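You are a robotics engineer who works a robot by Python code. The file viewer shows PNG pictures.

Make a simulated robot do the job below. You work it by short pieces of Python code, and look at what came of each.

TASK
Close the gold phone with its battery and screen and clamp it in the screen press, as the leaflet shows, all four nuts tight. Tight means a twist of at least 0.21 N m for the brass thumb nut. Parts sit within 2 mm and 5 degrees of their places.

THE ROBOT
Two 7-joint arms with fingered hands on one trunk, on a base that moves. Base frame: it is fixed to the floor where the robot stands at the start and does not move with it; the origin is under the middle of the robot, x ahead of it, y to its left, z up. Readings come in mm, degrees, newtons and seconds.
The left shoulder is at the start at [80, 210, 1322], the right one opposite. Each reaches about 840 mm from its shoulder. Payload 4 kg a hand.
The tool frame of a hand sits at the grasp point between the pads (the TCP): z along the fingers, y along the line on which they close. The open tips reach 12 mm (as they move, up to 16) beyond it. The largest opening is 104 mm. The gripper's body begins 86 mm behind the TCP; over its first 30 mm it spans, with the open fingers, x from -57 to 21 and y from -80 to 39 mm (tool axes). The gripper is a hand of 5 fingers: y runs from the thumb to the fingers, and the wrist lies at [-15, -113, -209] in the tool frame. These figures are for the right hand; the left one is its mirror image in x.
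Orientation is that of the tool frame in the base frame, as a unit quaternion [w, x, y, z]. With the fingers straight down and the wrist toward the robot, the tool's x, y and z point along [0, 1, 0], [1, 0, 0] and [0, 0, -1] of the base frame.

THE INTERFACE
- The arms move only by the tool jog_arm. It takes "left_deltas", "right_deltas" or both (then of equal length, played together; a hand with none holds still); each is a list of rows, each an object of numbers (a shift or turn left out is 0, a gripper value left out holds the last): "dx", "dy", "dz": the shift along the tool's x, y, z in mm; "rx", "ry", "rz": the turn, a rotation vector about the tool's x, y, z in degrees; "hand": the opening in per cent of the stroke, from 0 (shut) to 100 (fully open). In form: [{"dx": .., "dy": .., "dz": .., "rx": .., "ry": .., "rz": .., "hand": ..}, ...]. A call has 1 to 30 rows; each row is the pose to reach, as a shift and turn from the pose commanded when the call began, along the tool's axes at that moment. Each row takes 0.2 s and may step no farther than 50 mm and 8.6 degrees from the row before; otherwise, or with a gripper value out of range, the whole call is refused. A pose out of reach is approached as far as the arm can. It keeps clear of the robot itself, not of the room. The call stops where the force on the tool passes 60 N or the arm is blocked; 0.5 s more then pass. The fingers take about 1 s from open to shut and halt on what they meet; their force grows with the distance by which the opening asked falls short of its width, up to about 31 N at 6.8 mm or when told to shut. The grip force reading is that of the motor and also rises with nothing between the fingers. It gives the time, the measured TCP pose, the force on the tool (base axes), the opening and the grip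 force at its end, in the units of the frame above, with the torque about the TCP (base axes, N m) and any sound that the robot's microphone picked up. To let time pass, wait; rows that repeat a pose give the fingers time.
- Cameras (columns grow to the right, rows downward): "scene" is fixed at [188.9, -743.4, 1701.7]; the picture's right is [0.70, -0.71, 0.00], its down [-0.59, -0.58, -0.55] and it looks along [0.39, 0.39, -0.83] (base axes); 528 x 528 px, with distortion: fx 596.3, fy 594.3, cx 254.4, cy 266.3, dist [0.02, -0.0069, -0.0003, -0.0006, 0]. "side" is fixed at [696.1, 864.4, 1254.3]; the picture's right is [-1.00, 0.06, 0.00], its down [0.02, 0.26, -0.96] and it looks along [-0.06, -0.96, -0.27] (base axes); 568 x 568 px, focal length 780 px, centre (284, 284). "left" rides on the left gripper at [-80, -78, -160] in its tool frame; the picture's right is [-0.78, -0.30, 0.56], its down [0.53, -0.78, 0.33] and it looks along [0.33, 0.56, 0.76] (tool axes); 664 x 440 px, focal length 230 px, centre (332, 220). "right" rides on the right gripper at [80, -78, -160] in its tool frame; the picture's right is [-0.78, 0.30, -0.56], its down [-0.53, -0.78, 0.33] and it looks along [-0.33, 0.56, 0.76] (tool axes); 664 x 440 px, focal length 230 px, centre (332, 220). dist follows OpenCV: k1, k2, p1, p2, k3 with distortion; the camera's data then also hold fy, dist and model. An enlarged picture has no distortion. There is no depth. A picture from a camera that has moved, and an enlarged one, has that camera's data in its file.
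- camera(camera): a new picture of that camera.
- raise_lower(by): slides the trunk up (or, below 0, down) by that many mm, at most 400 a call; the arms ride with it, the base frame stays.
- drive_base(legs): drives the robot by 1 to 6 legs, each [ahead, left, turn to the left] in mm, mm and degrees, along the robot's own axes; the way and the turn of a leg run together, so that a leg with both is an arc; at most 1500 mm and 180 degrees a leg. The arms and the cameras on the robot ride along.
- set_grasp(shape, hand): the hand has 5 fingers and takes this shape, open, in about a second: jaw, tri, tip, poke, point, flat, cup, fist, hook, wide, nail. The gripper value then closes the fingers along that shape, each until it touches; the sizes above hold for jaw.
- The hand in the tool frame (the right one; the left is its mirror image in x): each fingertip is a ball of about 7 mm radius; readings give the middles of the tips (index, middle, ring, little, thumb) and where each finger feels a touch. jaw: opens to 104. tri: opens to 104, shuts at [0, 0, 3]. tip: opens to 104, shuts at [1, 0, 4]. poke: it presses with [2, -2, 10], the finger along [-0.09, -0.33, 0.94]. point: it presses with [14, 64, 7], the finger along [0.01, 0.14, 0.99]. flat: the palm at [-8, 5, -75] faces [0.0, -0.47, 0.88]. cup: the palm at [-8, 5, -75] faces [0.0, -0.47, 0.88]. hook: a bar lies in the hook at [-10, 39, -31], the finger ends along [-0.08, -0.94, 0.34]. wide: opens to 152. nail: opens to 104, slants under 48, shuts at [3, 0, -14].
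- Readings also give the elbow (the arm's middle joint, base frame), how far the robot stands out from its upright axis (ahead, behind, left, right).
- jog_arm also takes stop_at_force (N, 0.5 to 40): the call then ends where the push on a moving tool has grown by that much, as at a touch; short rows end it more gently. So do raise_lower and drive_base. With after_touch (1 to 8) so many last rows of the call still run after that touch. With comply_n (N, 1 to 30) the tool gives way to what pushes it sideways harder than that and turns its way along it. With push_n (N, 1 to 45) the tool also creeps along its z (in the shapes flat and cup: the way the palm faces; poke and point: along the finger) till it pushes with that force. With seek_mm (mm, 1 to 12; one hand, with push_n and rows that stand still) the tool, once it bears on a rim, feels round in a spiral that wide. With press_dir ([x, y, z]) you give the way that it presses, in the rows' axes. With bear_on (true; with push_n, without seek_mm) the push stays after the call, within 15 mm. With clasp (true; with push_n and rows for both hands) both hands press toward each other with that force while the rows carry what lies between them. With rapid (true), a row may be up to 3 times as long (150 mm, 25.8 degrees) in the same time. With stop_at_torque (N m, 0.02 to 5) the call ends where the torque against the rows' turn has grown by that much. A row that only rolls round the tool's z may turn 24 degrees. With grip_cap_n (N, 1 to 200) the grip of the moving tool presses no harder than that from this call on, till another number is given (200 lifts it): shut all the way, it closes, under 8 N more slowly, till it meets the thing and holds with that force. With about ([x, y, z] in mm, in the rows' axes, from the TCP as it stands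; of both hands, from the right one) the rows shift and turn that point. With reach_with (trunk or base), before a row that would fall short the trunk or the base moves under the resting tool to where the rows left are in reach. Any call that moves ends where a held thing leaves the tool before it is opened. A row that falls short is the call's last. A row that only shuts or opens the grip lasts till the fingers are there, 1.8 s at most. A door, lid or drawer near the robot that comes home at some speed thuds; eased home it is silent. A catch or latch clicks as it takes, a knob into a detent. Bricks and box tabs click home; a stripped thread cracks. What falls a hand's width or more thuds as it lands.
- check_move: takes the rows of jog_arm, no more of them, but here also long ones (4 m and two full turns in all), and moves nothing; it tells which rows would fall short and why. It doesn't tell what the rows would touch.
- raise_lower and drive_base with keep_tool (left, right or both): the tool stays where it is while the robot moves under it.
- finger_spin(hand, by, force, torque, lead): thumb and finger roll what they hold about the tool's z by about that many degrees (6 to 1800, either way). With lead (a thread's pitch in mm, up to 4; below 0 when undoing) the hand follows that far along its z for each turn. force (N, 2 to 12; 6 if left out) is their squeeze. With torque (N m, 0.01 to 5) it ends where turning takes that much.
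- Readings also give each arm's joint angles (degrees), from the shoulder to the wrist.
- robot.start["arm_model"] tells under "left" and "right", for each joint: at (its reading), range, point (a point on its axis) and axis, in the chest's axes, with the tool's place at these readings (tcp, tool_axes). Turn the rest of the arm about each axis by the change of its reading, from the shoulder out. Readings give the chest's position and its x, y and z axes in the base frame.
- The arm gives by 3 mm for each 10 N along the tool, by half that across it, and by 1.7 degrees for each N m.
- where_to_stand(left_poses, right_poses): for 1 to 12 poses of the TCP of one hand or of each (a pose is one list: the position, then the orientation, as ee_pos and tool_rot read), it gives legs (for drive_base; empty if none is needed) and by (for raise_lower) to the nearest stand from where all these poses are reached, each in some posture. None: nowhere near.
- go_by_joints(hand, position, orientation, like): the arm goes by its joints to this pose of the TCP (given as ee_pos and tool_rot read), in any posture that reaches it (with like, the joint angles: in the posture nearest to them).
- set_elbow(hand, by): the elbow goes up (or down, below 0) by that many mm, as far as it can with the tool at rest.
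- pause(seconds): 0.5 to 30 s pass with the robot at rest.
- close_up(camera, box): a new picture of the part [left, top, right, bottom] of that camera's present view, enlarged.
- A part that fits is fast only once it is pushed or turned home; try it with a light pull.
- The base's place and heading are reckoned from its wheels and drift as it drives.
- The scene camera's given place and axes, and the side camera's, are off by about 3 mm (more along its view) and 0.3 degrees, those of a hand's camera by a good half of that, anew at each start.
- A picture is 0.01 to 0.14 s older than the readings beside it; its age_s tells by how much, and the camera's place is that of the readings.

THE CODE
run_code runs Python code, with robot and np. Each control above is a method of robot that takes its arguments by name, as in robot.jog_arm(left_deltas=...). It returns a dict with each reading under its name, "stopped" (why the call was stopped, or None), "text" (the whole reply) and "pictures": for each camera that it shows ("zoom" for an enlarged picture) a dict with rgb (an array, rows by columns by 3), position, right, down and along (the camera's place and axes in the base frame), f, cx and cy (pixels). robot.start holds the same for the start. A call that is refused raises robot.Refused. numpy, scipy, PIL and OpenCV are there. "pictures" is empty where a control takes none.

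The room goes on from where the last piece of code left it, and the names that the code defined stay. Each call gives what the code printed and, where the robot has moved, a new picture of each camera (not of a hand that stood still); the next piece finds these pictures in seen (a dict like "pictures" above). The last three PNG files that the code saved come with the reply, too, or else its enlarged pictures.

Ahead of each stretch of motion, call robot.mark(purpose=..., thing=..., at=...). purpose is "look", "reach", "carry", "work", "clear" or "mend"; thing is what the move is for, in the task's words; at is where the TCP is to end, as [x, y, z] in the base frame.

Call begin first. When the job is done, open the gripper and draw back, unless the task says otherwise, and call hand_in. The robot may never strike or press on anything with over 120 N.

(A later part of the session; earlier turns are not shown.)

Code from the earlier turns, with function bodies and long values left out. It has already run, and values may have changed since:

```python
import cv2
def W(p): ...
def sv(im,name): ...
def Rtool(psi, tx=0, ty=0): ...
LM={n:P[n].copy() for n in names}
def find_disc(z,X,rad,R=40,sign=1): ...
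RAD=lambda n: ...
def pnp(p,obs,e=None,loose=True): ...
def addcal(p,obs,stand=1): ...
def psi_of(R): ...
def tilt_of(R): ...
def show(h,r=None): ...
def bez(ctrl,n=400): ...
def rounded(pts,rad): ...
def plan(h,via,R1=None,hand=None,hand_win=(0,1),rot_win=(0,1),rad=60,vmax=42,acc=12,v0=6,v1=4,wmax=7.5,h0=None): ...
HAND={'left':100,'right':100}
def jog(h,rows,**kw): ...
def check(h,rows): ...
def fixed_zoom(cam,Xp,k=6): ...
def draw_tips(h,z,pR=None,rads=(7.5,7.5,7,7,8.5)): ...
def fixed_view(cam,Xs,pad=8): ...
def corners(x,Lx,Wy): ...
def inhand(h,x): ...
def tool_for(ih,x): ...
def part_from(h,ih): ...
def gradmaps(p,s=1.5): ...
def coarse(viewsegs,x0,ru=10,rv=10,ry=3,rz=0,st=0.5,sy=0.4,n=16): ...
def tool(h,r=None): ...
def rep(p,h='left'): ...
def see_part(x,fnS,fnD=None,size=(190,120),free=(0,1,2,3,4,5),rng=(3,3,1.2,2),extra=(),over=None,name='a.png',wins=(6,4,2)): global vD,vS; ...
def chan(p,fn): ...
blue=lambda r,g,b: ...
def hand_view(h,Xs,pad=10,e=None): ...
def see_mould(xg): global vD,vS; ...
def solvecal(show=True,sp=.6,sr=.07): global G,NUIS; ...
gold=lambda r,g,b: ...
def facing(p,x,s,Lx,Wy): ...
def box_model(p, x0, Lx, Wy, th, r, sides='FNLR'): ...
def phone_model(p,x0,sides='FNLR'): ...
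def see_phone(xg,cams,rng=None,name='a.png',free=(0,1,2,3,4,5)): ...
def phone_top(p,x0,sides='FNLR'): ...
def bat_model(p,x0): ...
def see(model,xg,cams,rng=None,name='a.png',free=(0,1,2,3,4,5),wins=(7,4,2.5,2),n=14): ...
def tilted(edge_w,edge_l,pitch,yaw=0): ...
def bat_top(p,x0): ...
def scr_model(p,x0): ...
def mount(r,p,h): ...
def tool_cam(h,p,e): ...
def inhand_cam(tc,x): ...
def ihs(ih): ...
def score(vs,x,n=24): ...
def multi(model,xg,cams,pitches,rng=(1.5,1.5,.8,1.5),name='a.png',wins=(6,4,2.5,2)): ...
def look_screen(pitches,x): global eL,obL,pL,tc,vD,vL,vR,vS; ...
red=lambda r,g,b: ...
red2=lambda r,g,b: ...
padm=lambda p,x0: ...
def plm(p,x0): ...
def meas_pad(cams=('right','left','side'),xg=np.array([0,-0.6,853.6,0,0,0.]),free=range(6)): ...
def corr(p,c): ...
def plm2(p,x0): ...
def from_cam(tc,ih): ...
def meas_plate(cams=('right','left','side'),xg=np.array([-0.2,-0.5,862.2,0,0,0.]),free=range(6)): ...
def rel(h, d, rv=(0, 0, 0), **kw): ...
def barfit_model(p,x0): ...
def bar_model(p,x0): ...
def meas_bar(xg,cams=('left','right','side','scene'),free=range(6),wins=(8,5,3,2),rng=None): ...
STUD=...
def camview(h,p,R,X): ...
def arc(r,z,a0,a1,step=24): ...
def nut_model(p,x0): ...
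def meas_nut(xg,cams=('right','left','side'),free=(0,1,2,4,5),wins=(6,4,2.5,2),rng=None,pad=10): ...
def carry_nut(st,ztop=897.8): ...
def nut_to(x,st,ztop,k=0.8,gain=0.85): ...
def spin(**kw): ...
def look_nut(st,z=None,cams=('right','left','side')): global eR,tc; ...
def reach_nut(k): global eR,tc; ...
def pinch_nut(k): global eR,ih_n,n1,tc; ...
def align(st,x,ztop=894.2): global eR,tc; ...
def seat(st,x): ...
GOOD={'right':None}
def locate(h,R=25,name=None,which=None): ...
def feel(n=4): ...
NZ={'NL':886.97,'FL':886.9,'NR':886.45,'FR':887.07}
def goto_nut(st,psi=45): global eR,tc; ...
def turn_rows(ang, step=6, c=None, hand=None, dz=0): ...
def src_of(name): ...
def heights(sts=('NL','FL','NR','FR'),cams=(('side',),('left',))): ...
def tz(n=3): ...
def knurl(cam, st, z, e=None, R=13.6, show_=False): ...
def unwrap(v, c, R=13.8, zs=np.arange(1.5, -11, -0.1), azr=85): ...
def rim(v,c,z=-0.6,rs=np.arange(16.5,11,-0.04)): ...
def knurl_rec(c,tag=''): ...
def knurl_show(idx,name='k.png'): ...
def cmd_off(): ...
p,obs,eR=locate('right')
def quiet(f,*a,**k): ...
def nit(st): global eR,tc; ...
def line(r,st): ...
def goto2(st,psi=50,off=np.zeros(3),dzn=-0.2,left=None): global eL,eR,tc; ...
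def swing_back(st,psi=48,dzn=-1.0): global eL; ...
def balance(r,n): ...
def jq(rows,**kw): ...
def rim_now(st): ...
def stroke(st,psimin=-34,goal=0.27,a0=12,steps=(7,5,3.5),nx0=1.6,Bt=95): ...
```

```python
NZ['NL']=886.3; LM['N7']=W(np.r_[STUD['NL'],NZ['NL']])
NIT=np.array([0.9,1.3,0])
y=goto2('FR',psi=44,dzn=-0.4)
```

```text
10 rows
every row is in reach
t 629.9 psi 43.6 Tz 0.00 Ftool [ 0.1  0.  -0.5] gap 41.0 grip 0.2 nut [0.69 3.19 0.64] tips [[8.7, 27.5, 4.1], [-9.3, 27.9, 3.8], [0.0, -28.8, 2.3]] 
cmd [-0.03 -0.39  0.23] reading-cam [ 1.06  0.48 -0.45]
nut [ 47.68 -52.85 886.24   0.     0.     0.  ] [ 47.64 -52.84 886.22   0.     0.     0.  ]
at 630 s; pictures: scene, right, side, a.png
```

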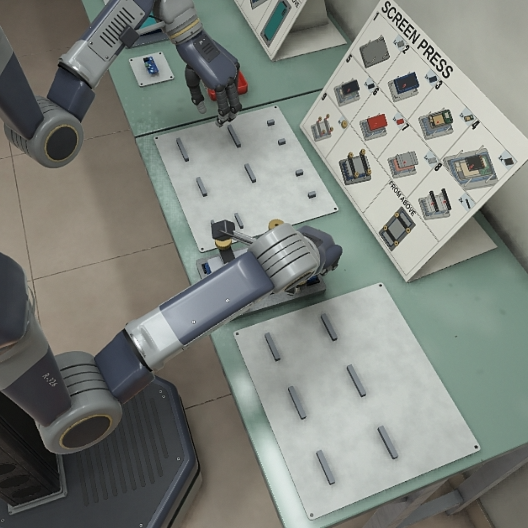

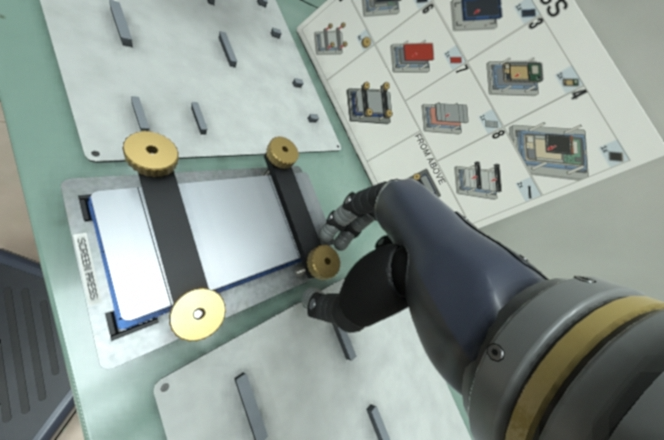

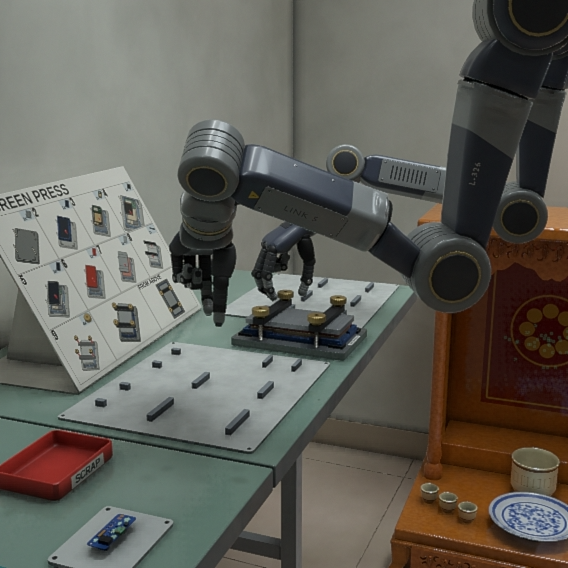

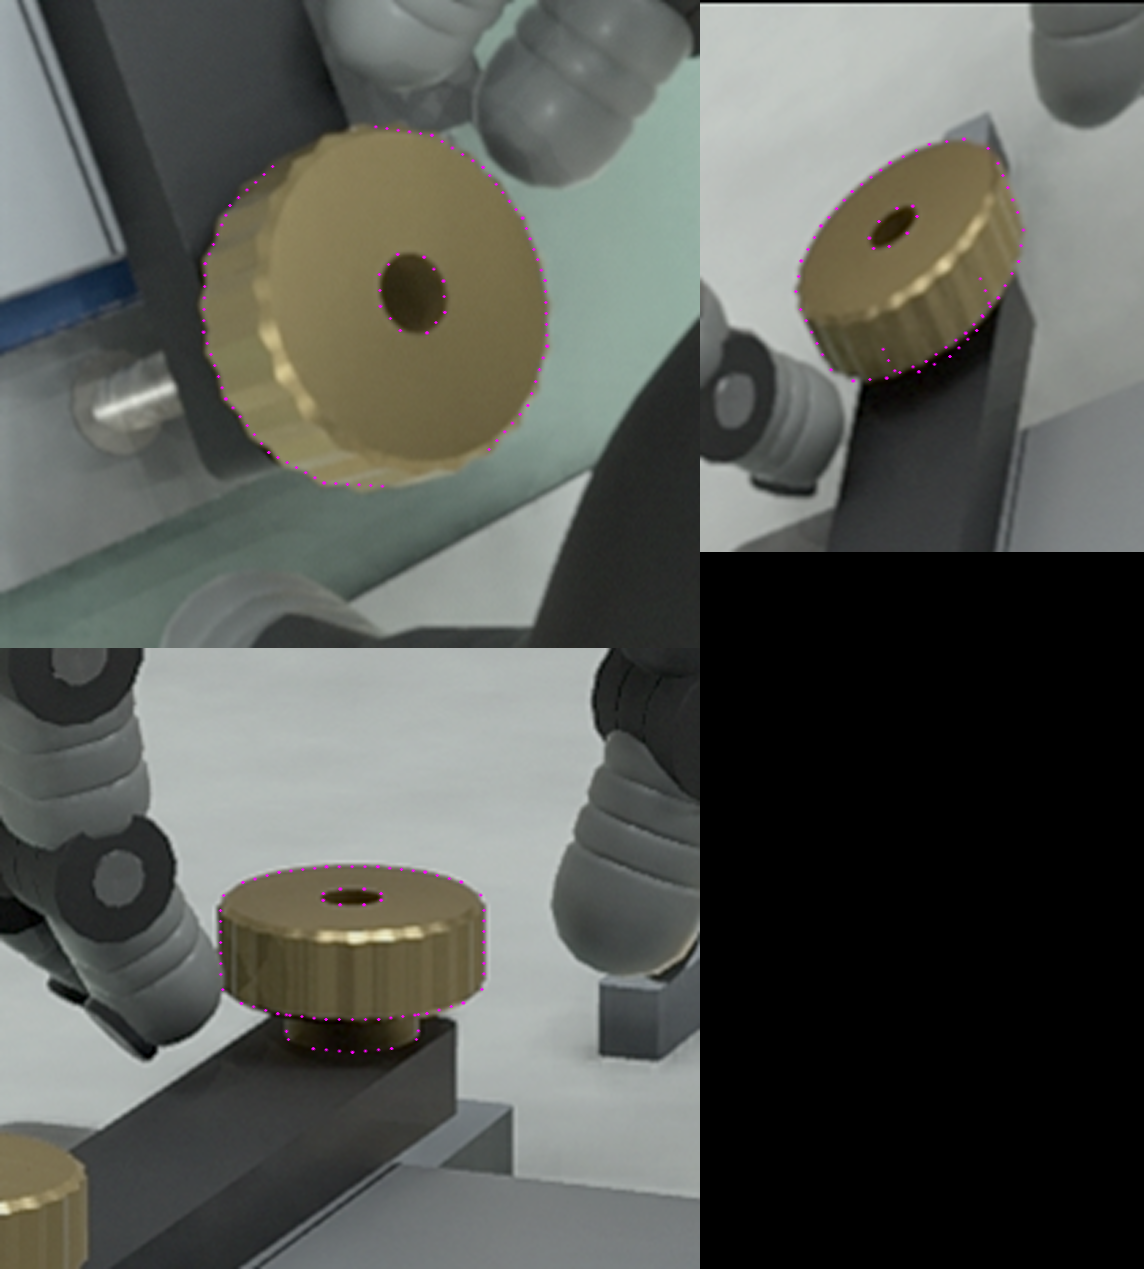

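```python
res=stroke('FR',goal=0.29,nx0=0.5,steps=(7,5,4),Bt=70)
```

```text
first [0.21 2.19 1.52]
t 630.8 psi 43.6 Tz 0.09 Ftool [ 1.  -3.4  0.1] gap 22.4 grip 30.7 nut [ 0.67  1.17 -1.67] tips [[8.8, 17.0, 4.2], [-9.3, 17.3, 3.1], [-0.5, -18.1, 2.2]] 
      B 39 cx 0.22
t 631.7 psi 31.8 Tz 0.12 Ftool [-0.5 -3.1 -0.4] gap 17.1 grip 31.1 nut [ 0.26  1.38 -1.52] tips [[9.5, 16.0, 3.8], [-10.3, 14.8, 3.3], [-4.2, -16.9, 2.0]] 
      B 91 cx 0.40
t 632.4 psi 24.9 Tz 0.22 Ftool [-1.9 -1.7  0.1] gap 16.2 grip 31.3 nut [ 0.16  1.3  -1.37] tips [[9.3, 16.5, 3.0], [-10.3, 14.8, 3.3], [-5.7, -16.2, 2.0]] 
      B 105 cx 0.51
t 632.9 psi 21.1 Tz 0.21 Ftool [-2.5 -2.3 -0. ] gap 16.1 grip 30.5 nut [ 0.4   1.23 -1.41] tips [[9.8, 16.4, 3.2], [-10.3, 14.8, 3.3], [-4.7, -16.3, 2.6]] 
      B 80 cx 0.15
t 633.6 psi 17.0 Tz 0.26 Ftool [-3.4 -3.3 -0.1] gap 15.7 grip 29.7 nut [-0.41  1.15 -1.12] tips [[10.6, 15.0, 3.3], [-10.3, 14.8, 3.3], [-0.7, -16.5, 3.3]] 
      B -71 cx -0.50
t 634.1 psi 13.2 Tz 0.32 Ftool [-2.  -2.2  1.2] gap 15.7 grip 29.7 nut [-0.52  1.12 -0.98] tips [[10.6, 15.0, 3.3], [-10.3, 14.8, 3.3], [-0.7, -16.5, 3.3]] 
      B -59 cx -0.50
t 634.7 psi 9.2 Tz 0.36 Ftool [-0.6 -2.   0.9] gap 15.7 grip 29.8 nut [ 1.34  0.56 -0.73] tips [[10.6, 15.0, 3.3], [-10.3, 14.8, 3.3], [-0.7, -16.5, 3.3]] 
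t 640.5 psi 8.4 Tz 0.00 Ftool [0.4 0.8 0.4] gap 40.8 grip 0.0 nut [-0.59  0.54  0.83] tips [[8.9, 26.2, 4.0], [-7.6, 26.8, 4.4], [0.6, -29.0, 3.6]] 
end: torque [0.12, 0.22, 0.21, 0.26, 0.32, 0.36]
at 641 s; pictures: scene, right, side, k.png
```

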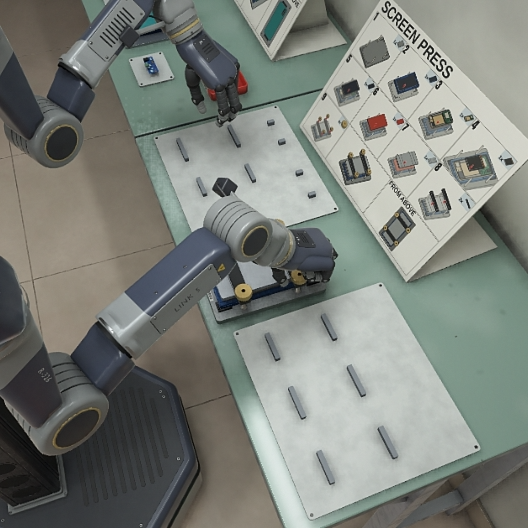

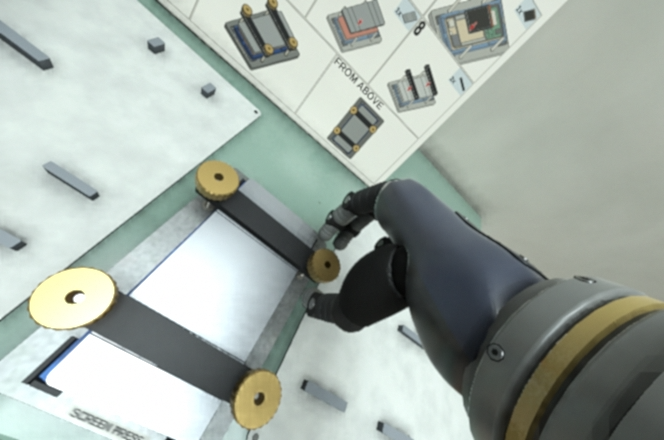

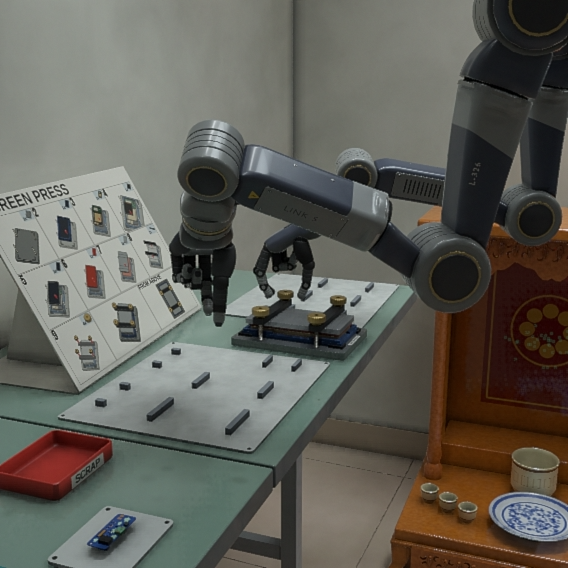

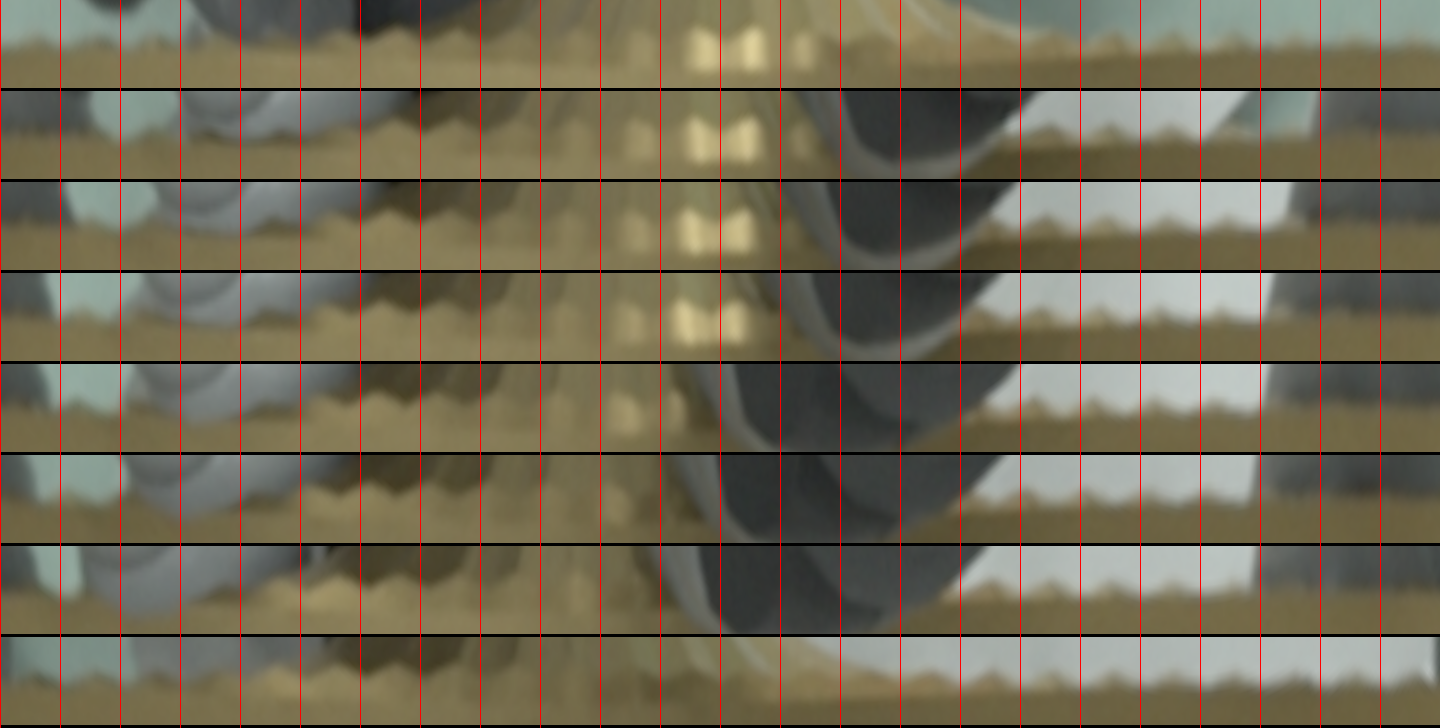

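```python
NZ['FR']=886.2; LM['N5']=W(np.r_[STUD['FR'],NZ['FR']])
NIT=np.array([0.6,1.3,0])
y=goto2('FL',psi=42,dzn=-0.6,off=np.array([1.0,0,0.3]))
```

```text
9 rows
every row is in reach
t 642.9 psi 41.9 Tz 0.03 Ftool [ 0.5  0.1 -0.4] gap 40.9 grip 0.0 nut [ 0.74  1.28 -1.41] tips [[8.9, 26.2, 4.0], [-9.0, 27.6, 4.4], [0.6, -29.0, 3.6]] 
cmd [-0.14  0.99 -1.26] reading-cam [-0.18 -0.16 -0.36]
nut [ 46.88  53.2  886.48   0.     0.     0.  ] [ 46.85  53.24 886.5    0.     0.     0.  ]
at 643 s; pictures: scene, right, side, a.png
```

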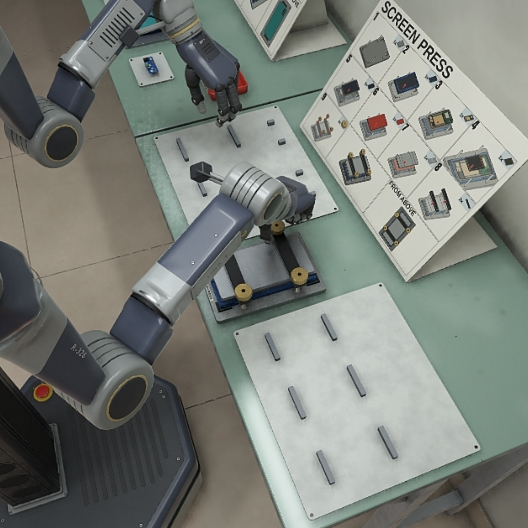

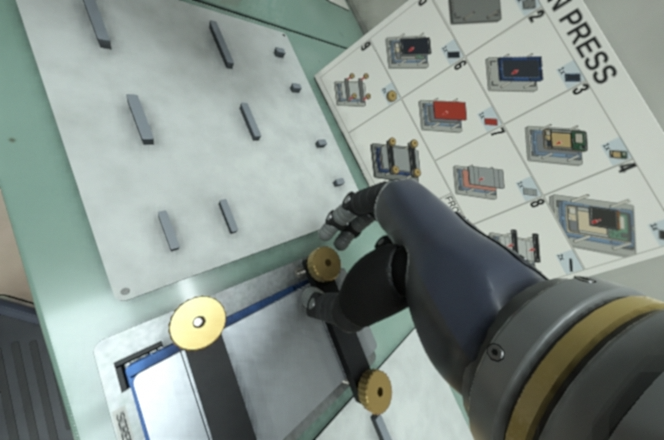

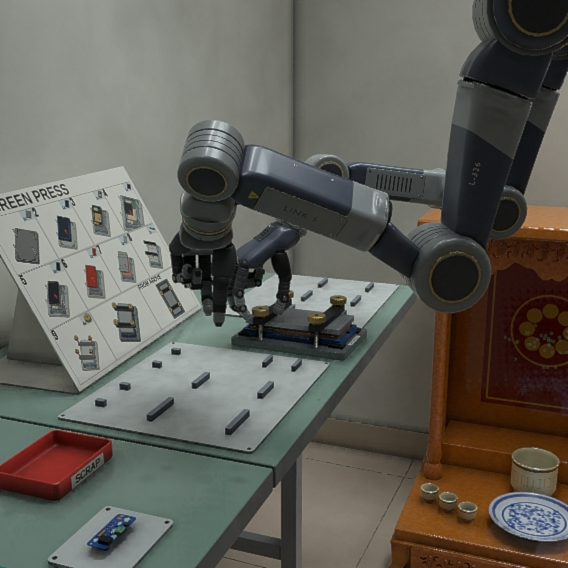

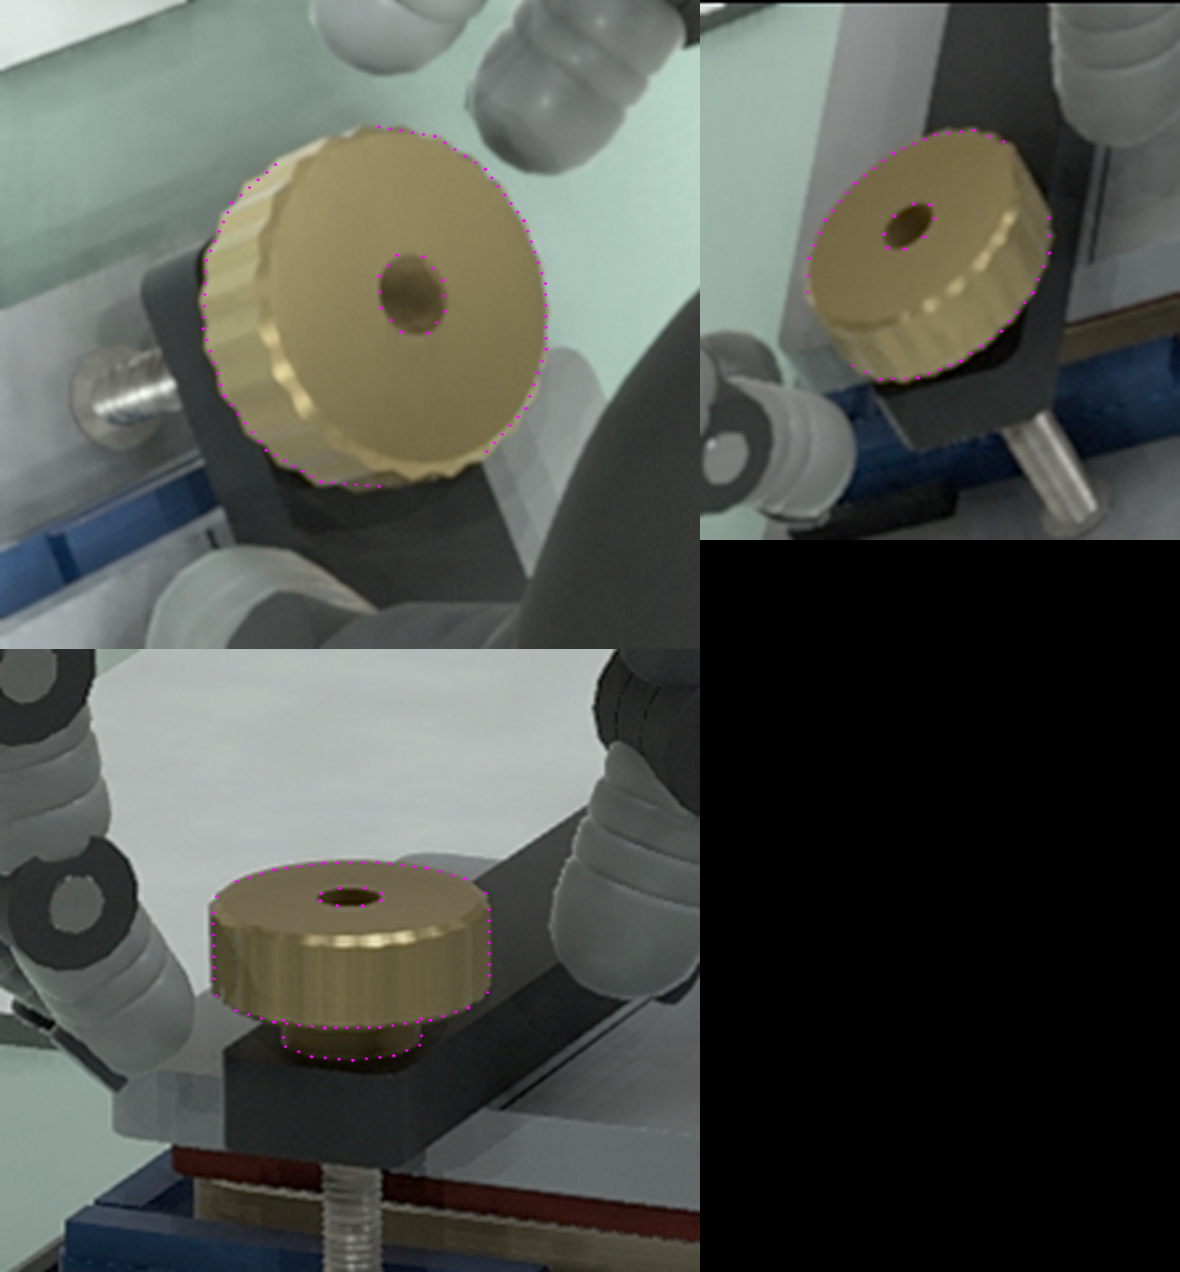

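```python
res=stroke('FL',goal=0.27,nx0=0.9,steps=(7,5,4),Bt=70)
```

```text
first [-0.08 -0.41  0.22]
t 644.4 psi 41.9 Tz 0.04 Ftool [-0.  -0.9  0.1] gap 17.7 grip 31.1 nut [ 1.43  2.24 -1.61] tips [[8.2, 17.7, 4.1], [-10.8, 14.5, 3.4], [0.1, -16.1, 2.2]] 
      B 72 cx 0.68
t 645.2 psi 30.4 Tz 0.10 Ftool [-1.1 -2.   0.6] gap 16.2 grip 31.0 nut [ 0.43  1.46 -1.49] tips [[8.1, 17.0, 4.6], [-10.8, 14.5, 3.4], [-3.7, -16.2, 1.6]] 
      B 102 cx 0.46
t 645.9 psi 23.6 Tz 0.21 Ftool [-3.3 -2.7  0.5] gap 15.9 grip 30.4 nut [-0.16  1.09 -1.5 ] tips [[8.0, 15.5, 3.1], [-11.1, 15.1, 4.4], [-6.1, -16.2, 2.0]] 
      B 107 cx 0.52
t 646.6 psi 19.4 Tz 0.22 Ftool [-2.4  0.3  0.5] gap 16.0 grip 29.3 nut [-0.75  1.32 -1.03] tips [[8.5, 16.2, 4.1], [-10.7, 16.2, 4.1], [-2.9, -16.3, 1.5]] 
      B 6 cx 0.00
t 648.0 psi 15.5 Tz 0.24 Ftool [-1.7  1.4  0.7] gap 15.8 grip 30.2 nut [ 0.45  1.06 -0.97] tips [[8.5, 16.2, 4.1], [-6.1, 16.7, 4.4], [-1.1, -17.2, 3.5]] 
      B -24 cx -0.50
t 648.7 psi 11.6 Tz 0.35 Ftool [-1.1  3.2  1.5] gap 15.5 grip 28.8 nut [ 0.33  1.06 -0.84] tips [[8.8, 16.3, 4.4], [-6.1, 16.7, 4.4], [-1.4, -16.5, 2.9]] 
t 650.3 psi 11.0 Tz 0.04 Ftool [-0.2 -0.4 -0.5] gap 42.5 grip 0.0 nut [-0.11  2.37 -0.73] tips [[8.7, 27.2, 4.0], [-8.9, 28.0, 3.5], [-1.0, -28.8, 3.0]] 
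end: torque [0.1, 0.21, 0.22, 0.24, 0.35]
at 650 s; pictures: scene, right, side, k.png
```

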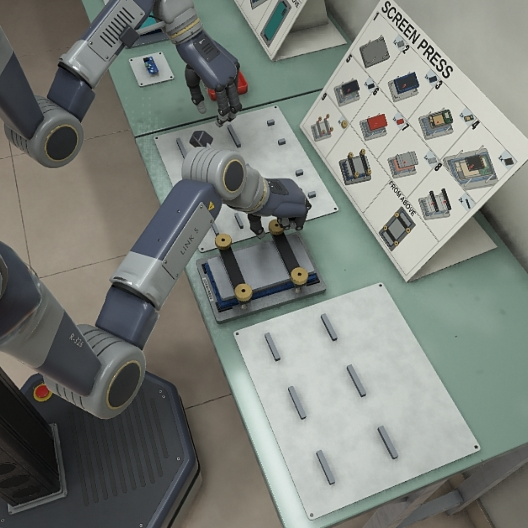

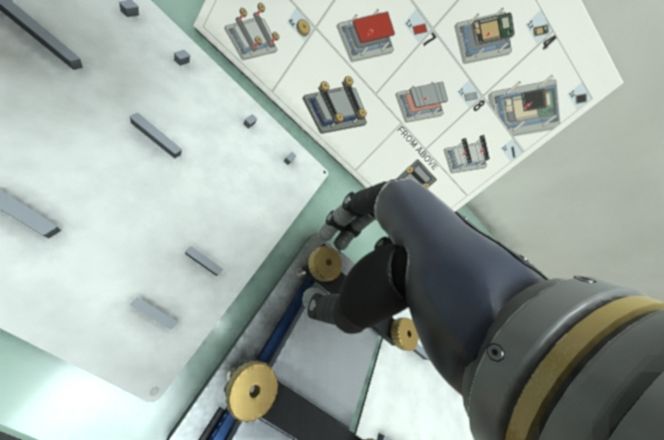

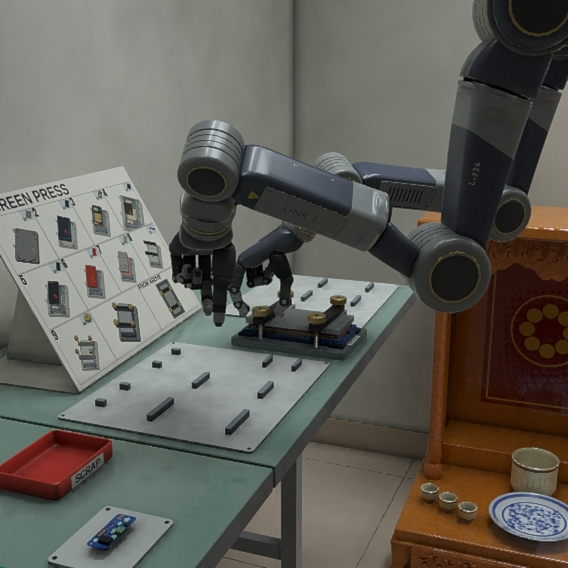

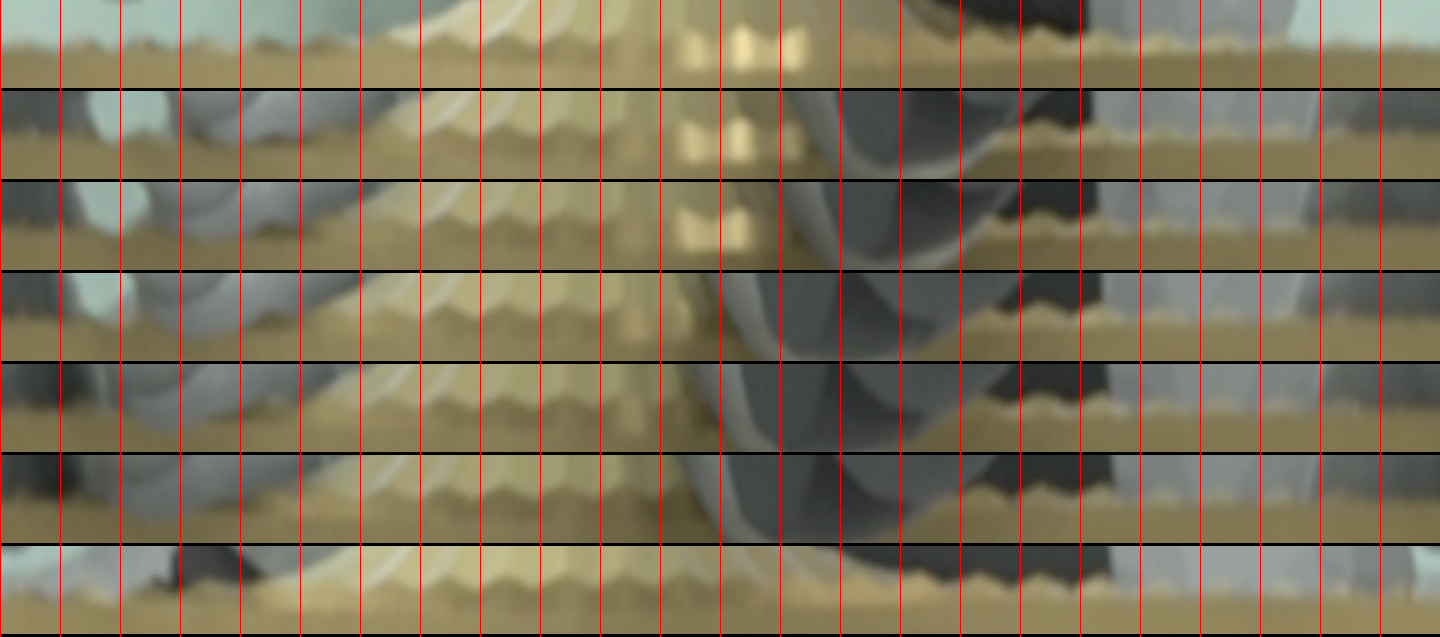

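```python
pg=np.array([55,-195,945.]); Rg=Rtool(50,0,0)
robot.mark(purpose='clear',thing='brass thumb nut',at=rep(pg,'right'))
q0,R0=tool('right'); HAND['right']=39
rows=plan('right',[np.r_[q0[:2],945],pg],Rg,hand=85,hand_win=(0.15,0.7),rot_win=(0.15,0.95),rad=35,vmax=40,acc=10,v0=5,v1=4,wmax=7.5)
k=len(rows); lrows=[dict(hand=round(29+(85-29)*min(1,(i+1)/(k*0.7)),1)) for i in range(k)]
print(k,robot.check_move(right_deltas=rows,left_deltas=lrows)['text'].split('\n')[0])
r=jog('right',rows,left_deltas=lrows); show('left')
GOOD['right']=None; GOOD['left']=None
p,obs,eR=locate('right'); p,obs,eL=locate('left')
```

```text
11 every row is in reach
right t 653.5 tcp [  55.29 -193.09  943.71] psi 50.07 tilt [ 0.07 -0.35] F [0.05 1.03 0.  ] T [-0.01 -0.    0.  ] gap 87.8 grip 0.0 stop None
   tips [[10.1, 51.5, 4.3], [-9.4, 50.6, 4.3], [-24.5, -6.8, -54.7], [-35.6, -7.5, -62.4], [-0.1, -52.1, 3.3]] q [20.2, 19.6, -7.9, 90.6, 34.7, -90.3, -56.1] {}
    ["left joints allow a turn about the tool's z of: [150.0, -150.0]", "right joints allow a turn about the tool's z of: [240.0, -150.0]"]
left t 653.5 tcp [  4.45 283.64 952.51] psi -54.92 tilt [ 0.23 -0.39] F [ 0.49 -0.09 -0.5 ] T [0.02 0.01 0.  ] gap 89.1 grip 0.0 stop None
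   tips [[-8.8, 51.0, 3.6], [8.5, 51.3, 3.5], [25.5, -7.4, -55.2], [35.9, -7.6, -62.5], [0.7, -51.7, 2.8]] q [20.6, 18.5, 10.8, 93.9, 35.4, -105.5, -73.9] {}
pnp right [-0.41 -0.29 -0.69  0.02  0.07 -0.05] sd [0.21 0.18 0.08 0.03 0.04 0.02] {'TL_fr': 0.8, 'TL_nr': 0.4, 'TR_fl': 1.3, 'TR_fr': 0.3, 'TR_nl': 2.7, 'N5': 0.1, 'N6': 0.9, 'N7': 0.7, 'N8': 0.2}
pnp left [-0.23  0.81  0.64 -0.02  0.01 -0.08] sd [0.18 0.22 0.07 0.03 0.03 0.02] {'TL_fl': 0.4, 'TL_fr': 0.1, 'TL_nl': 0.2, 'TL_nr': 0.6, 'TR_fl': 0.2, 'N5': 0.1, 'N6': 0.5, 'N7': 0.3, 'N8': 0.1}
at 654 s; pictures: scene, right, left, side, 3861_zoom.png, 3862_zoom.png, 3863_zoom.png
```

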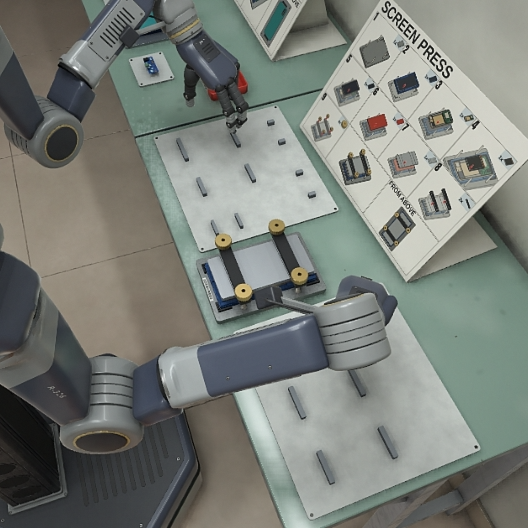

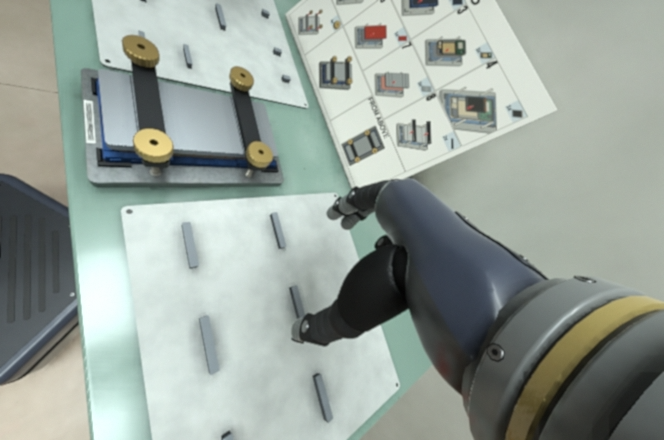

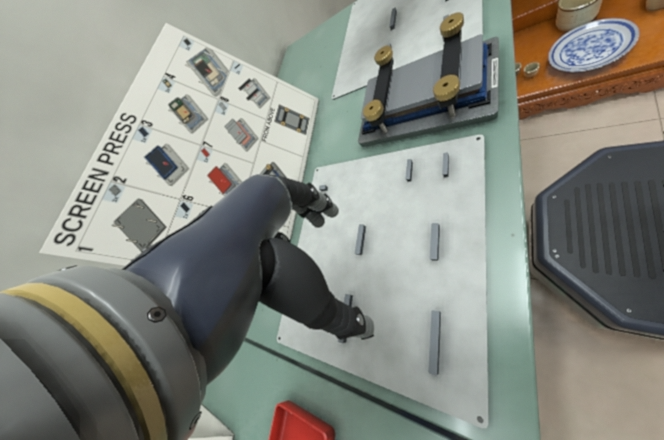

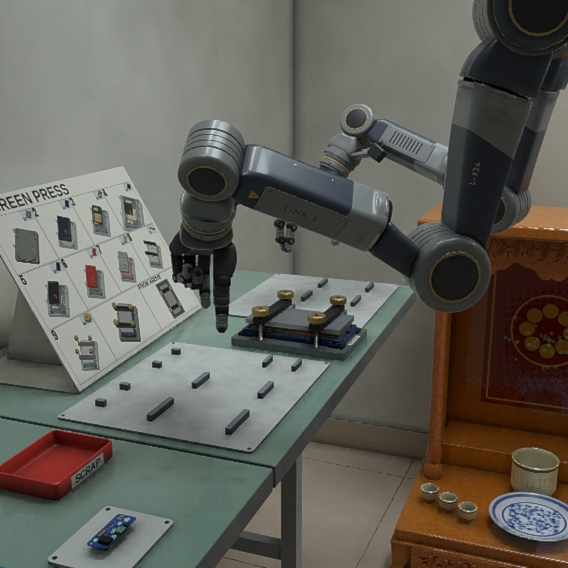

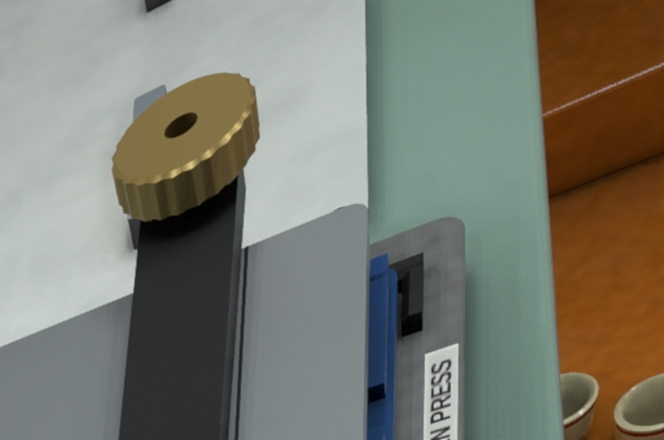

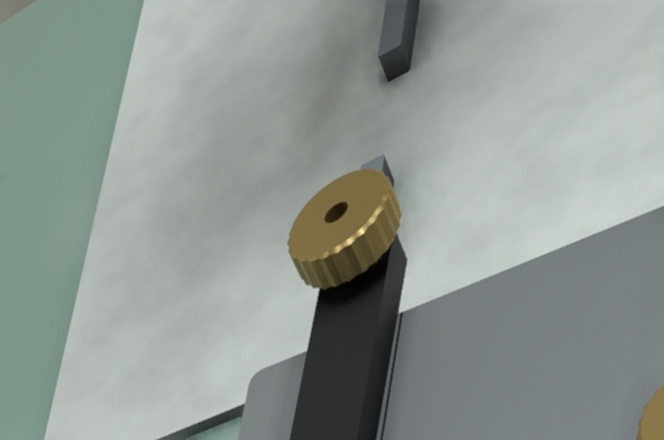

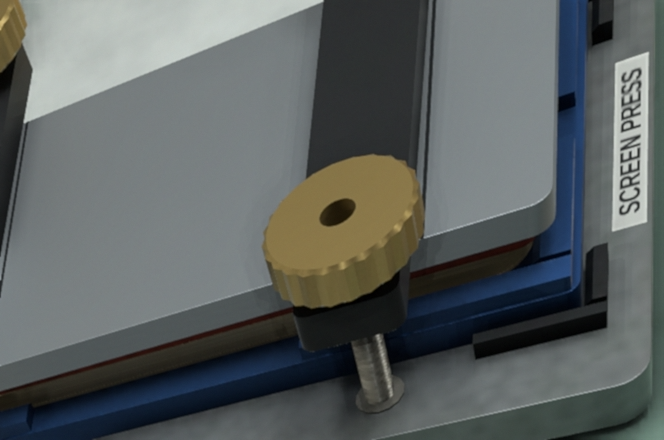

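```python
ctr=np.mean([STUD[k_] for k_ in STUD],0); print('press centre now',ctr)
print('plate'); meas_plate(xg=np.array([ctr[0],ctr[1]-0.3,861.4,0.7,0,0.]))
for u_,v_ in ((-48.7,-0.45),(47.3,0.15)):
    print('bar'); meas_bar(np.array([u_,v_,871.4,0.4,0,0.]),cams=('left','right','side'))
for st in STUD: meas_nut(np.r_[STUD[st],NZ[st],0,0,0],cams=('right','left','side'))
box=[[-100,-70,825],[100,70,895],[-100,70,825],[100,-70,895],[100,70,825],[-100,-70,895],[100,-70,825]]
def big(v,name,w=1300): sv(cv2.resize((255*(v['rgb']/255.)**0.7).astype(np.uint8),None,fx=w/v['rgb'].shape[1],fy=w/v['rgb'].shape[1],interpolation=cv2.INTER_AREA),name)
big(fixed_view('side',box,pad=5),'d.png'); big(hand_view('right',box,pad=3,e=eR),'e.png')
z=robot.close_up(camera='scene',box=[300,0,528,285]); sv(z['pictures']['zoom']['rgb'],'f.png')
```

```text
press centre now [-0.71 -0.14]
plate
   [(14, -0.2, 0.2), (14, -0.2, 0.2), (9, -0.1, 0.1), (8, -0.9, 0.9), (14, -0.2, 0.2), (3, 0.1, 0.3), (10, -0.2, 0.2), (9, -0.0, 0.1), (8, -0.1, 0.3), (14, 0.1, 0.1), (9, -0.3, 0.3), (11, 0.1, 0.2)]
[ -0.71  -0.44 861.4    0.7    0.     0.  ] [ -0.43  -0.37 861.39   0.9   -0.03  -0.04]
bar
   [(12, 0.5, 0.5), (12, 0.1, 0.2), (12, 0.9, 0.9), (11, 2.2, 2.2), (11, -0.3, 0.4), (8, 0.8, 0.8), (11, -0.0, 0.3), (10, -0.5, 0.7), 0, (12, 0.0, 0.1), (11, 0.0, 0.5), (10, -0.6, 0.6), (13, 0.8, 0.8), (14, -0.4, 0.4), (8, 1.8, 1.8), (13, 0.1, 0.3), (12, -0.2, 0.2)]
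[-48.7   -0.45 871.4    0.4    0.     0.  ] [-47.88  -0.58 871.04   0.57   0.43   0.68]
bar
   [(14, 0.4, 0.4), (14, 0.5, 0.5), (14, -0.1, 0.3), (7, 1.4, 1.4), (11, -0.3, 0.3), (14, 0.6, 0.6), (8, 0.6, 0.6), (14, 0.4, 0.4), (1, 0.3, 0.3), (14, 0.4, 0.4), (12, -0.4, 0.5), (4, -1.0, 1.0), (11, 0.0, 0.1), (14, 0.5, 0.5), (14, -0.4, 0.4), (3, 0.9, 0.9), (13, -0.1, 0.1), (14, 0.0, 0.1)]
[ 47.3    0.15 871.4    0.4    0.     0.  ] [ 48.19   0.56 871.2    0.43   0.2    0.22]
nut [-49.02  52.55 886.3    0.     0.     0.  ] [-48.98  52.52 886.26   0.    -0.7   -0.3 ]
nut [ 46.88  53.2  886.48   0.     0.     0.  ] [ 47.01  53.12 886.43   0.    -0.51  -0.2 ]
nut [-48.36 -53.45 886.35   0.     0.     0.  ] [-48.34 -53.49 886.32   0.    -0.4   -0.18]
nut [ 47.68 -52.85 886.2    0.     0.     0.  ] [ 47.65 -52.88 886.16   0.    -0.34  -0.15]
at 654 s; pictures: d.png, e.png, f.png
```

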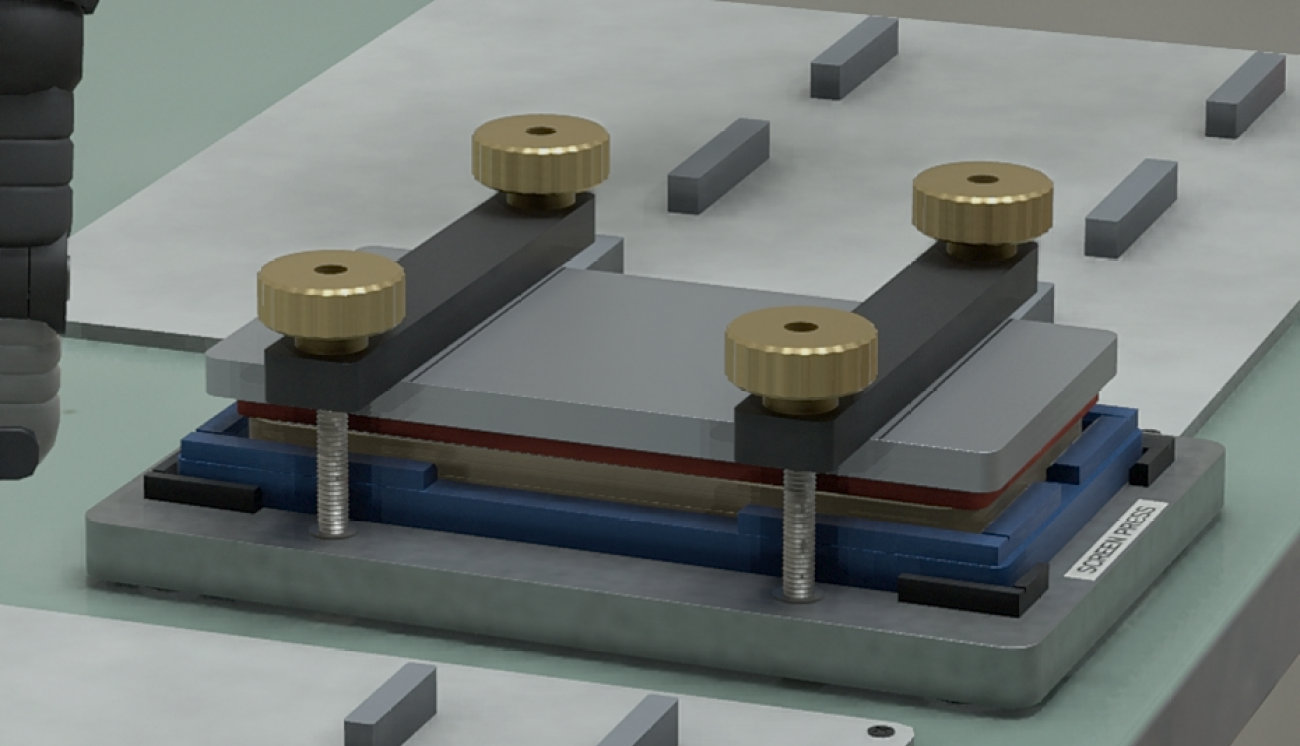

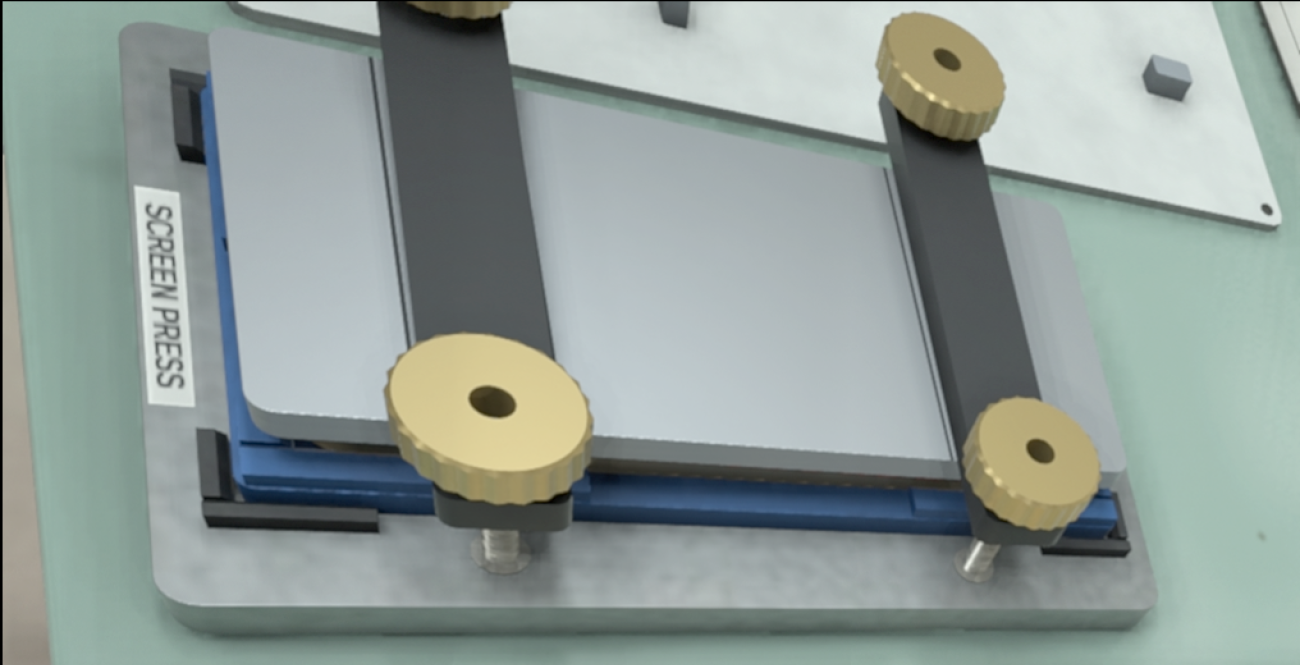

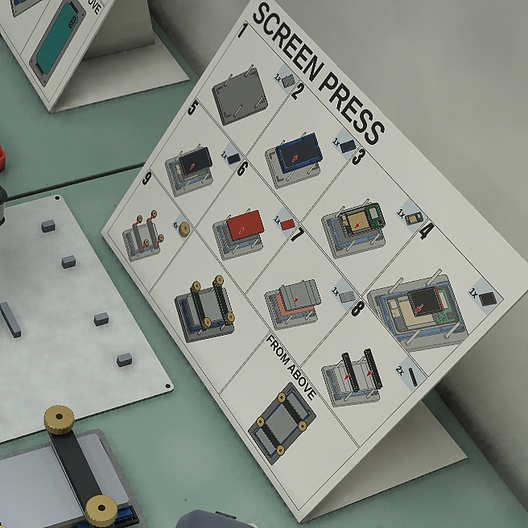

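```python
ims=[]
for c in ('scene','side'):
    a=robot.start['pictures'][c]['rgb']; b=robot.camera(camera=c)['pictures'][c]['rgb']
    im=np.hstack([a,b]); ims.append(np.pad(im,((0,0),(0,1136-im.shape[1]),(0,0))))
sv(np.vstack(ims),'g.png')
```

```text
at 654 s; pictures: g.png
```

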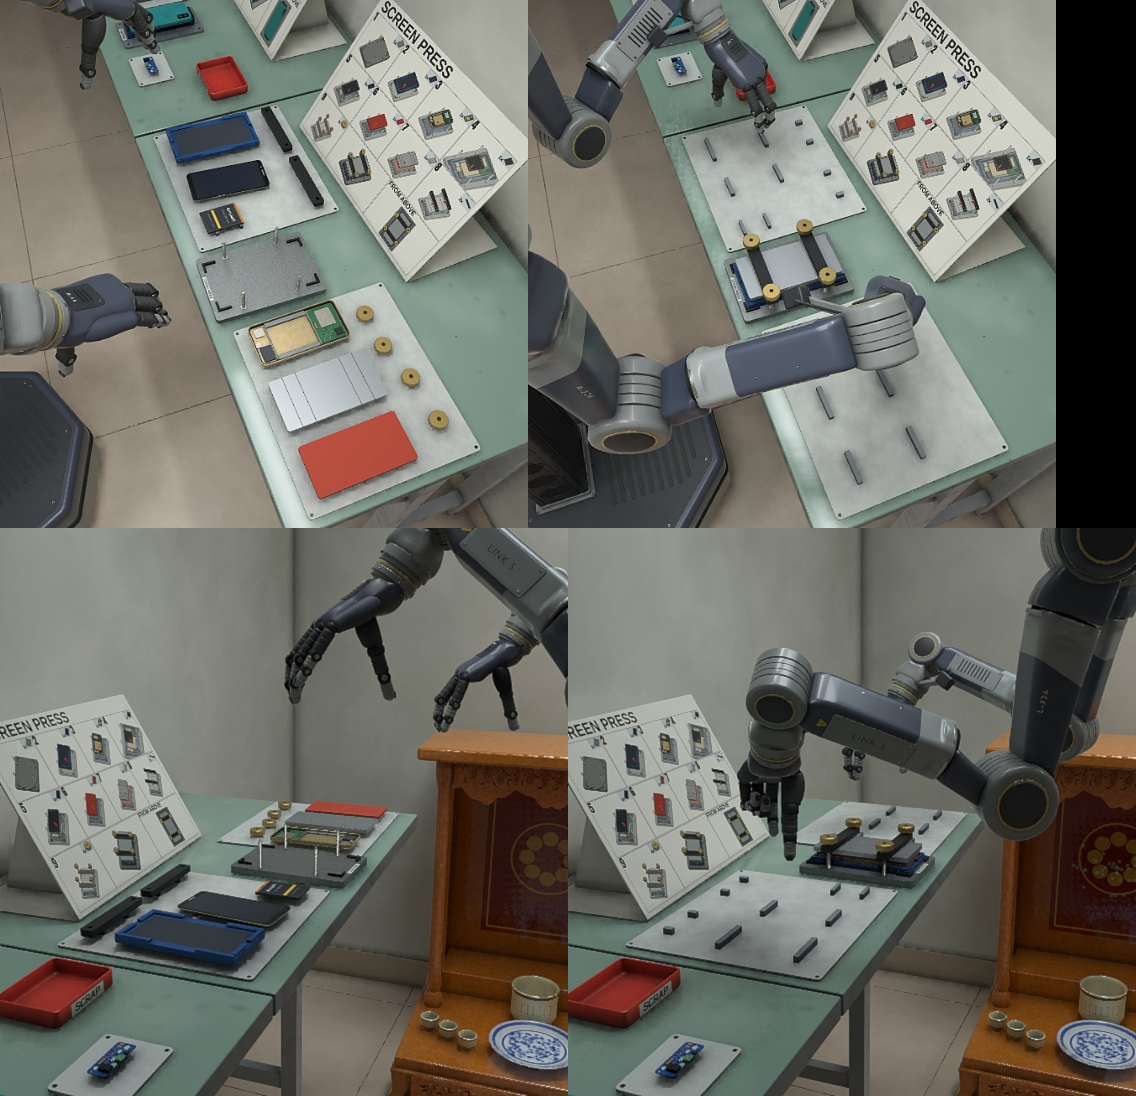

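Request:
hand_in()

```text
Handed in.
```

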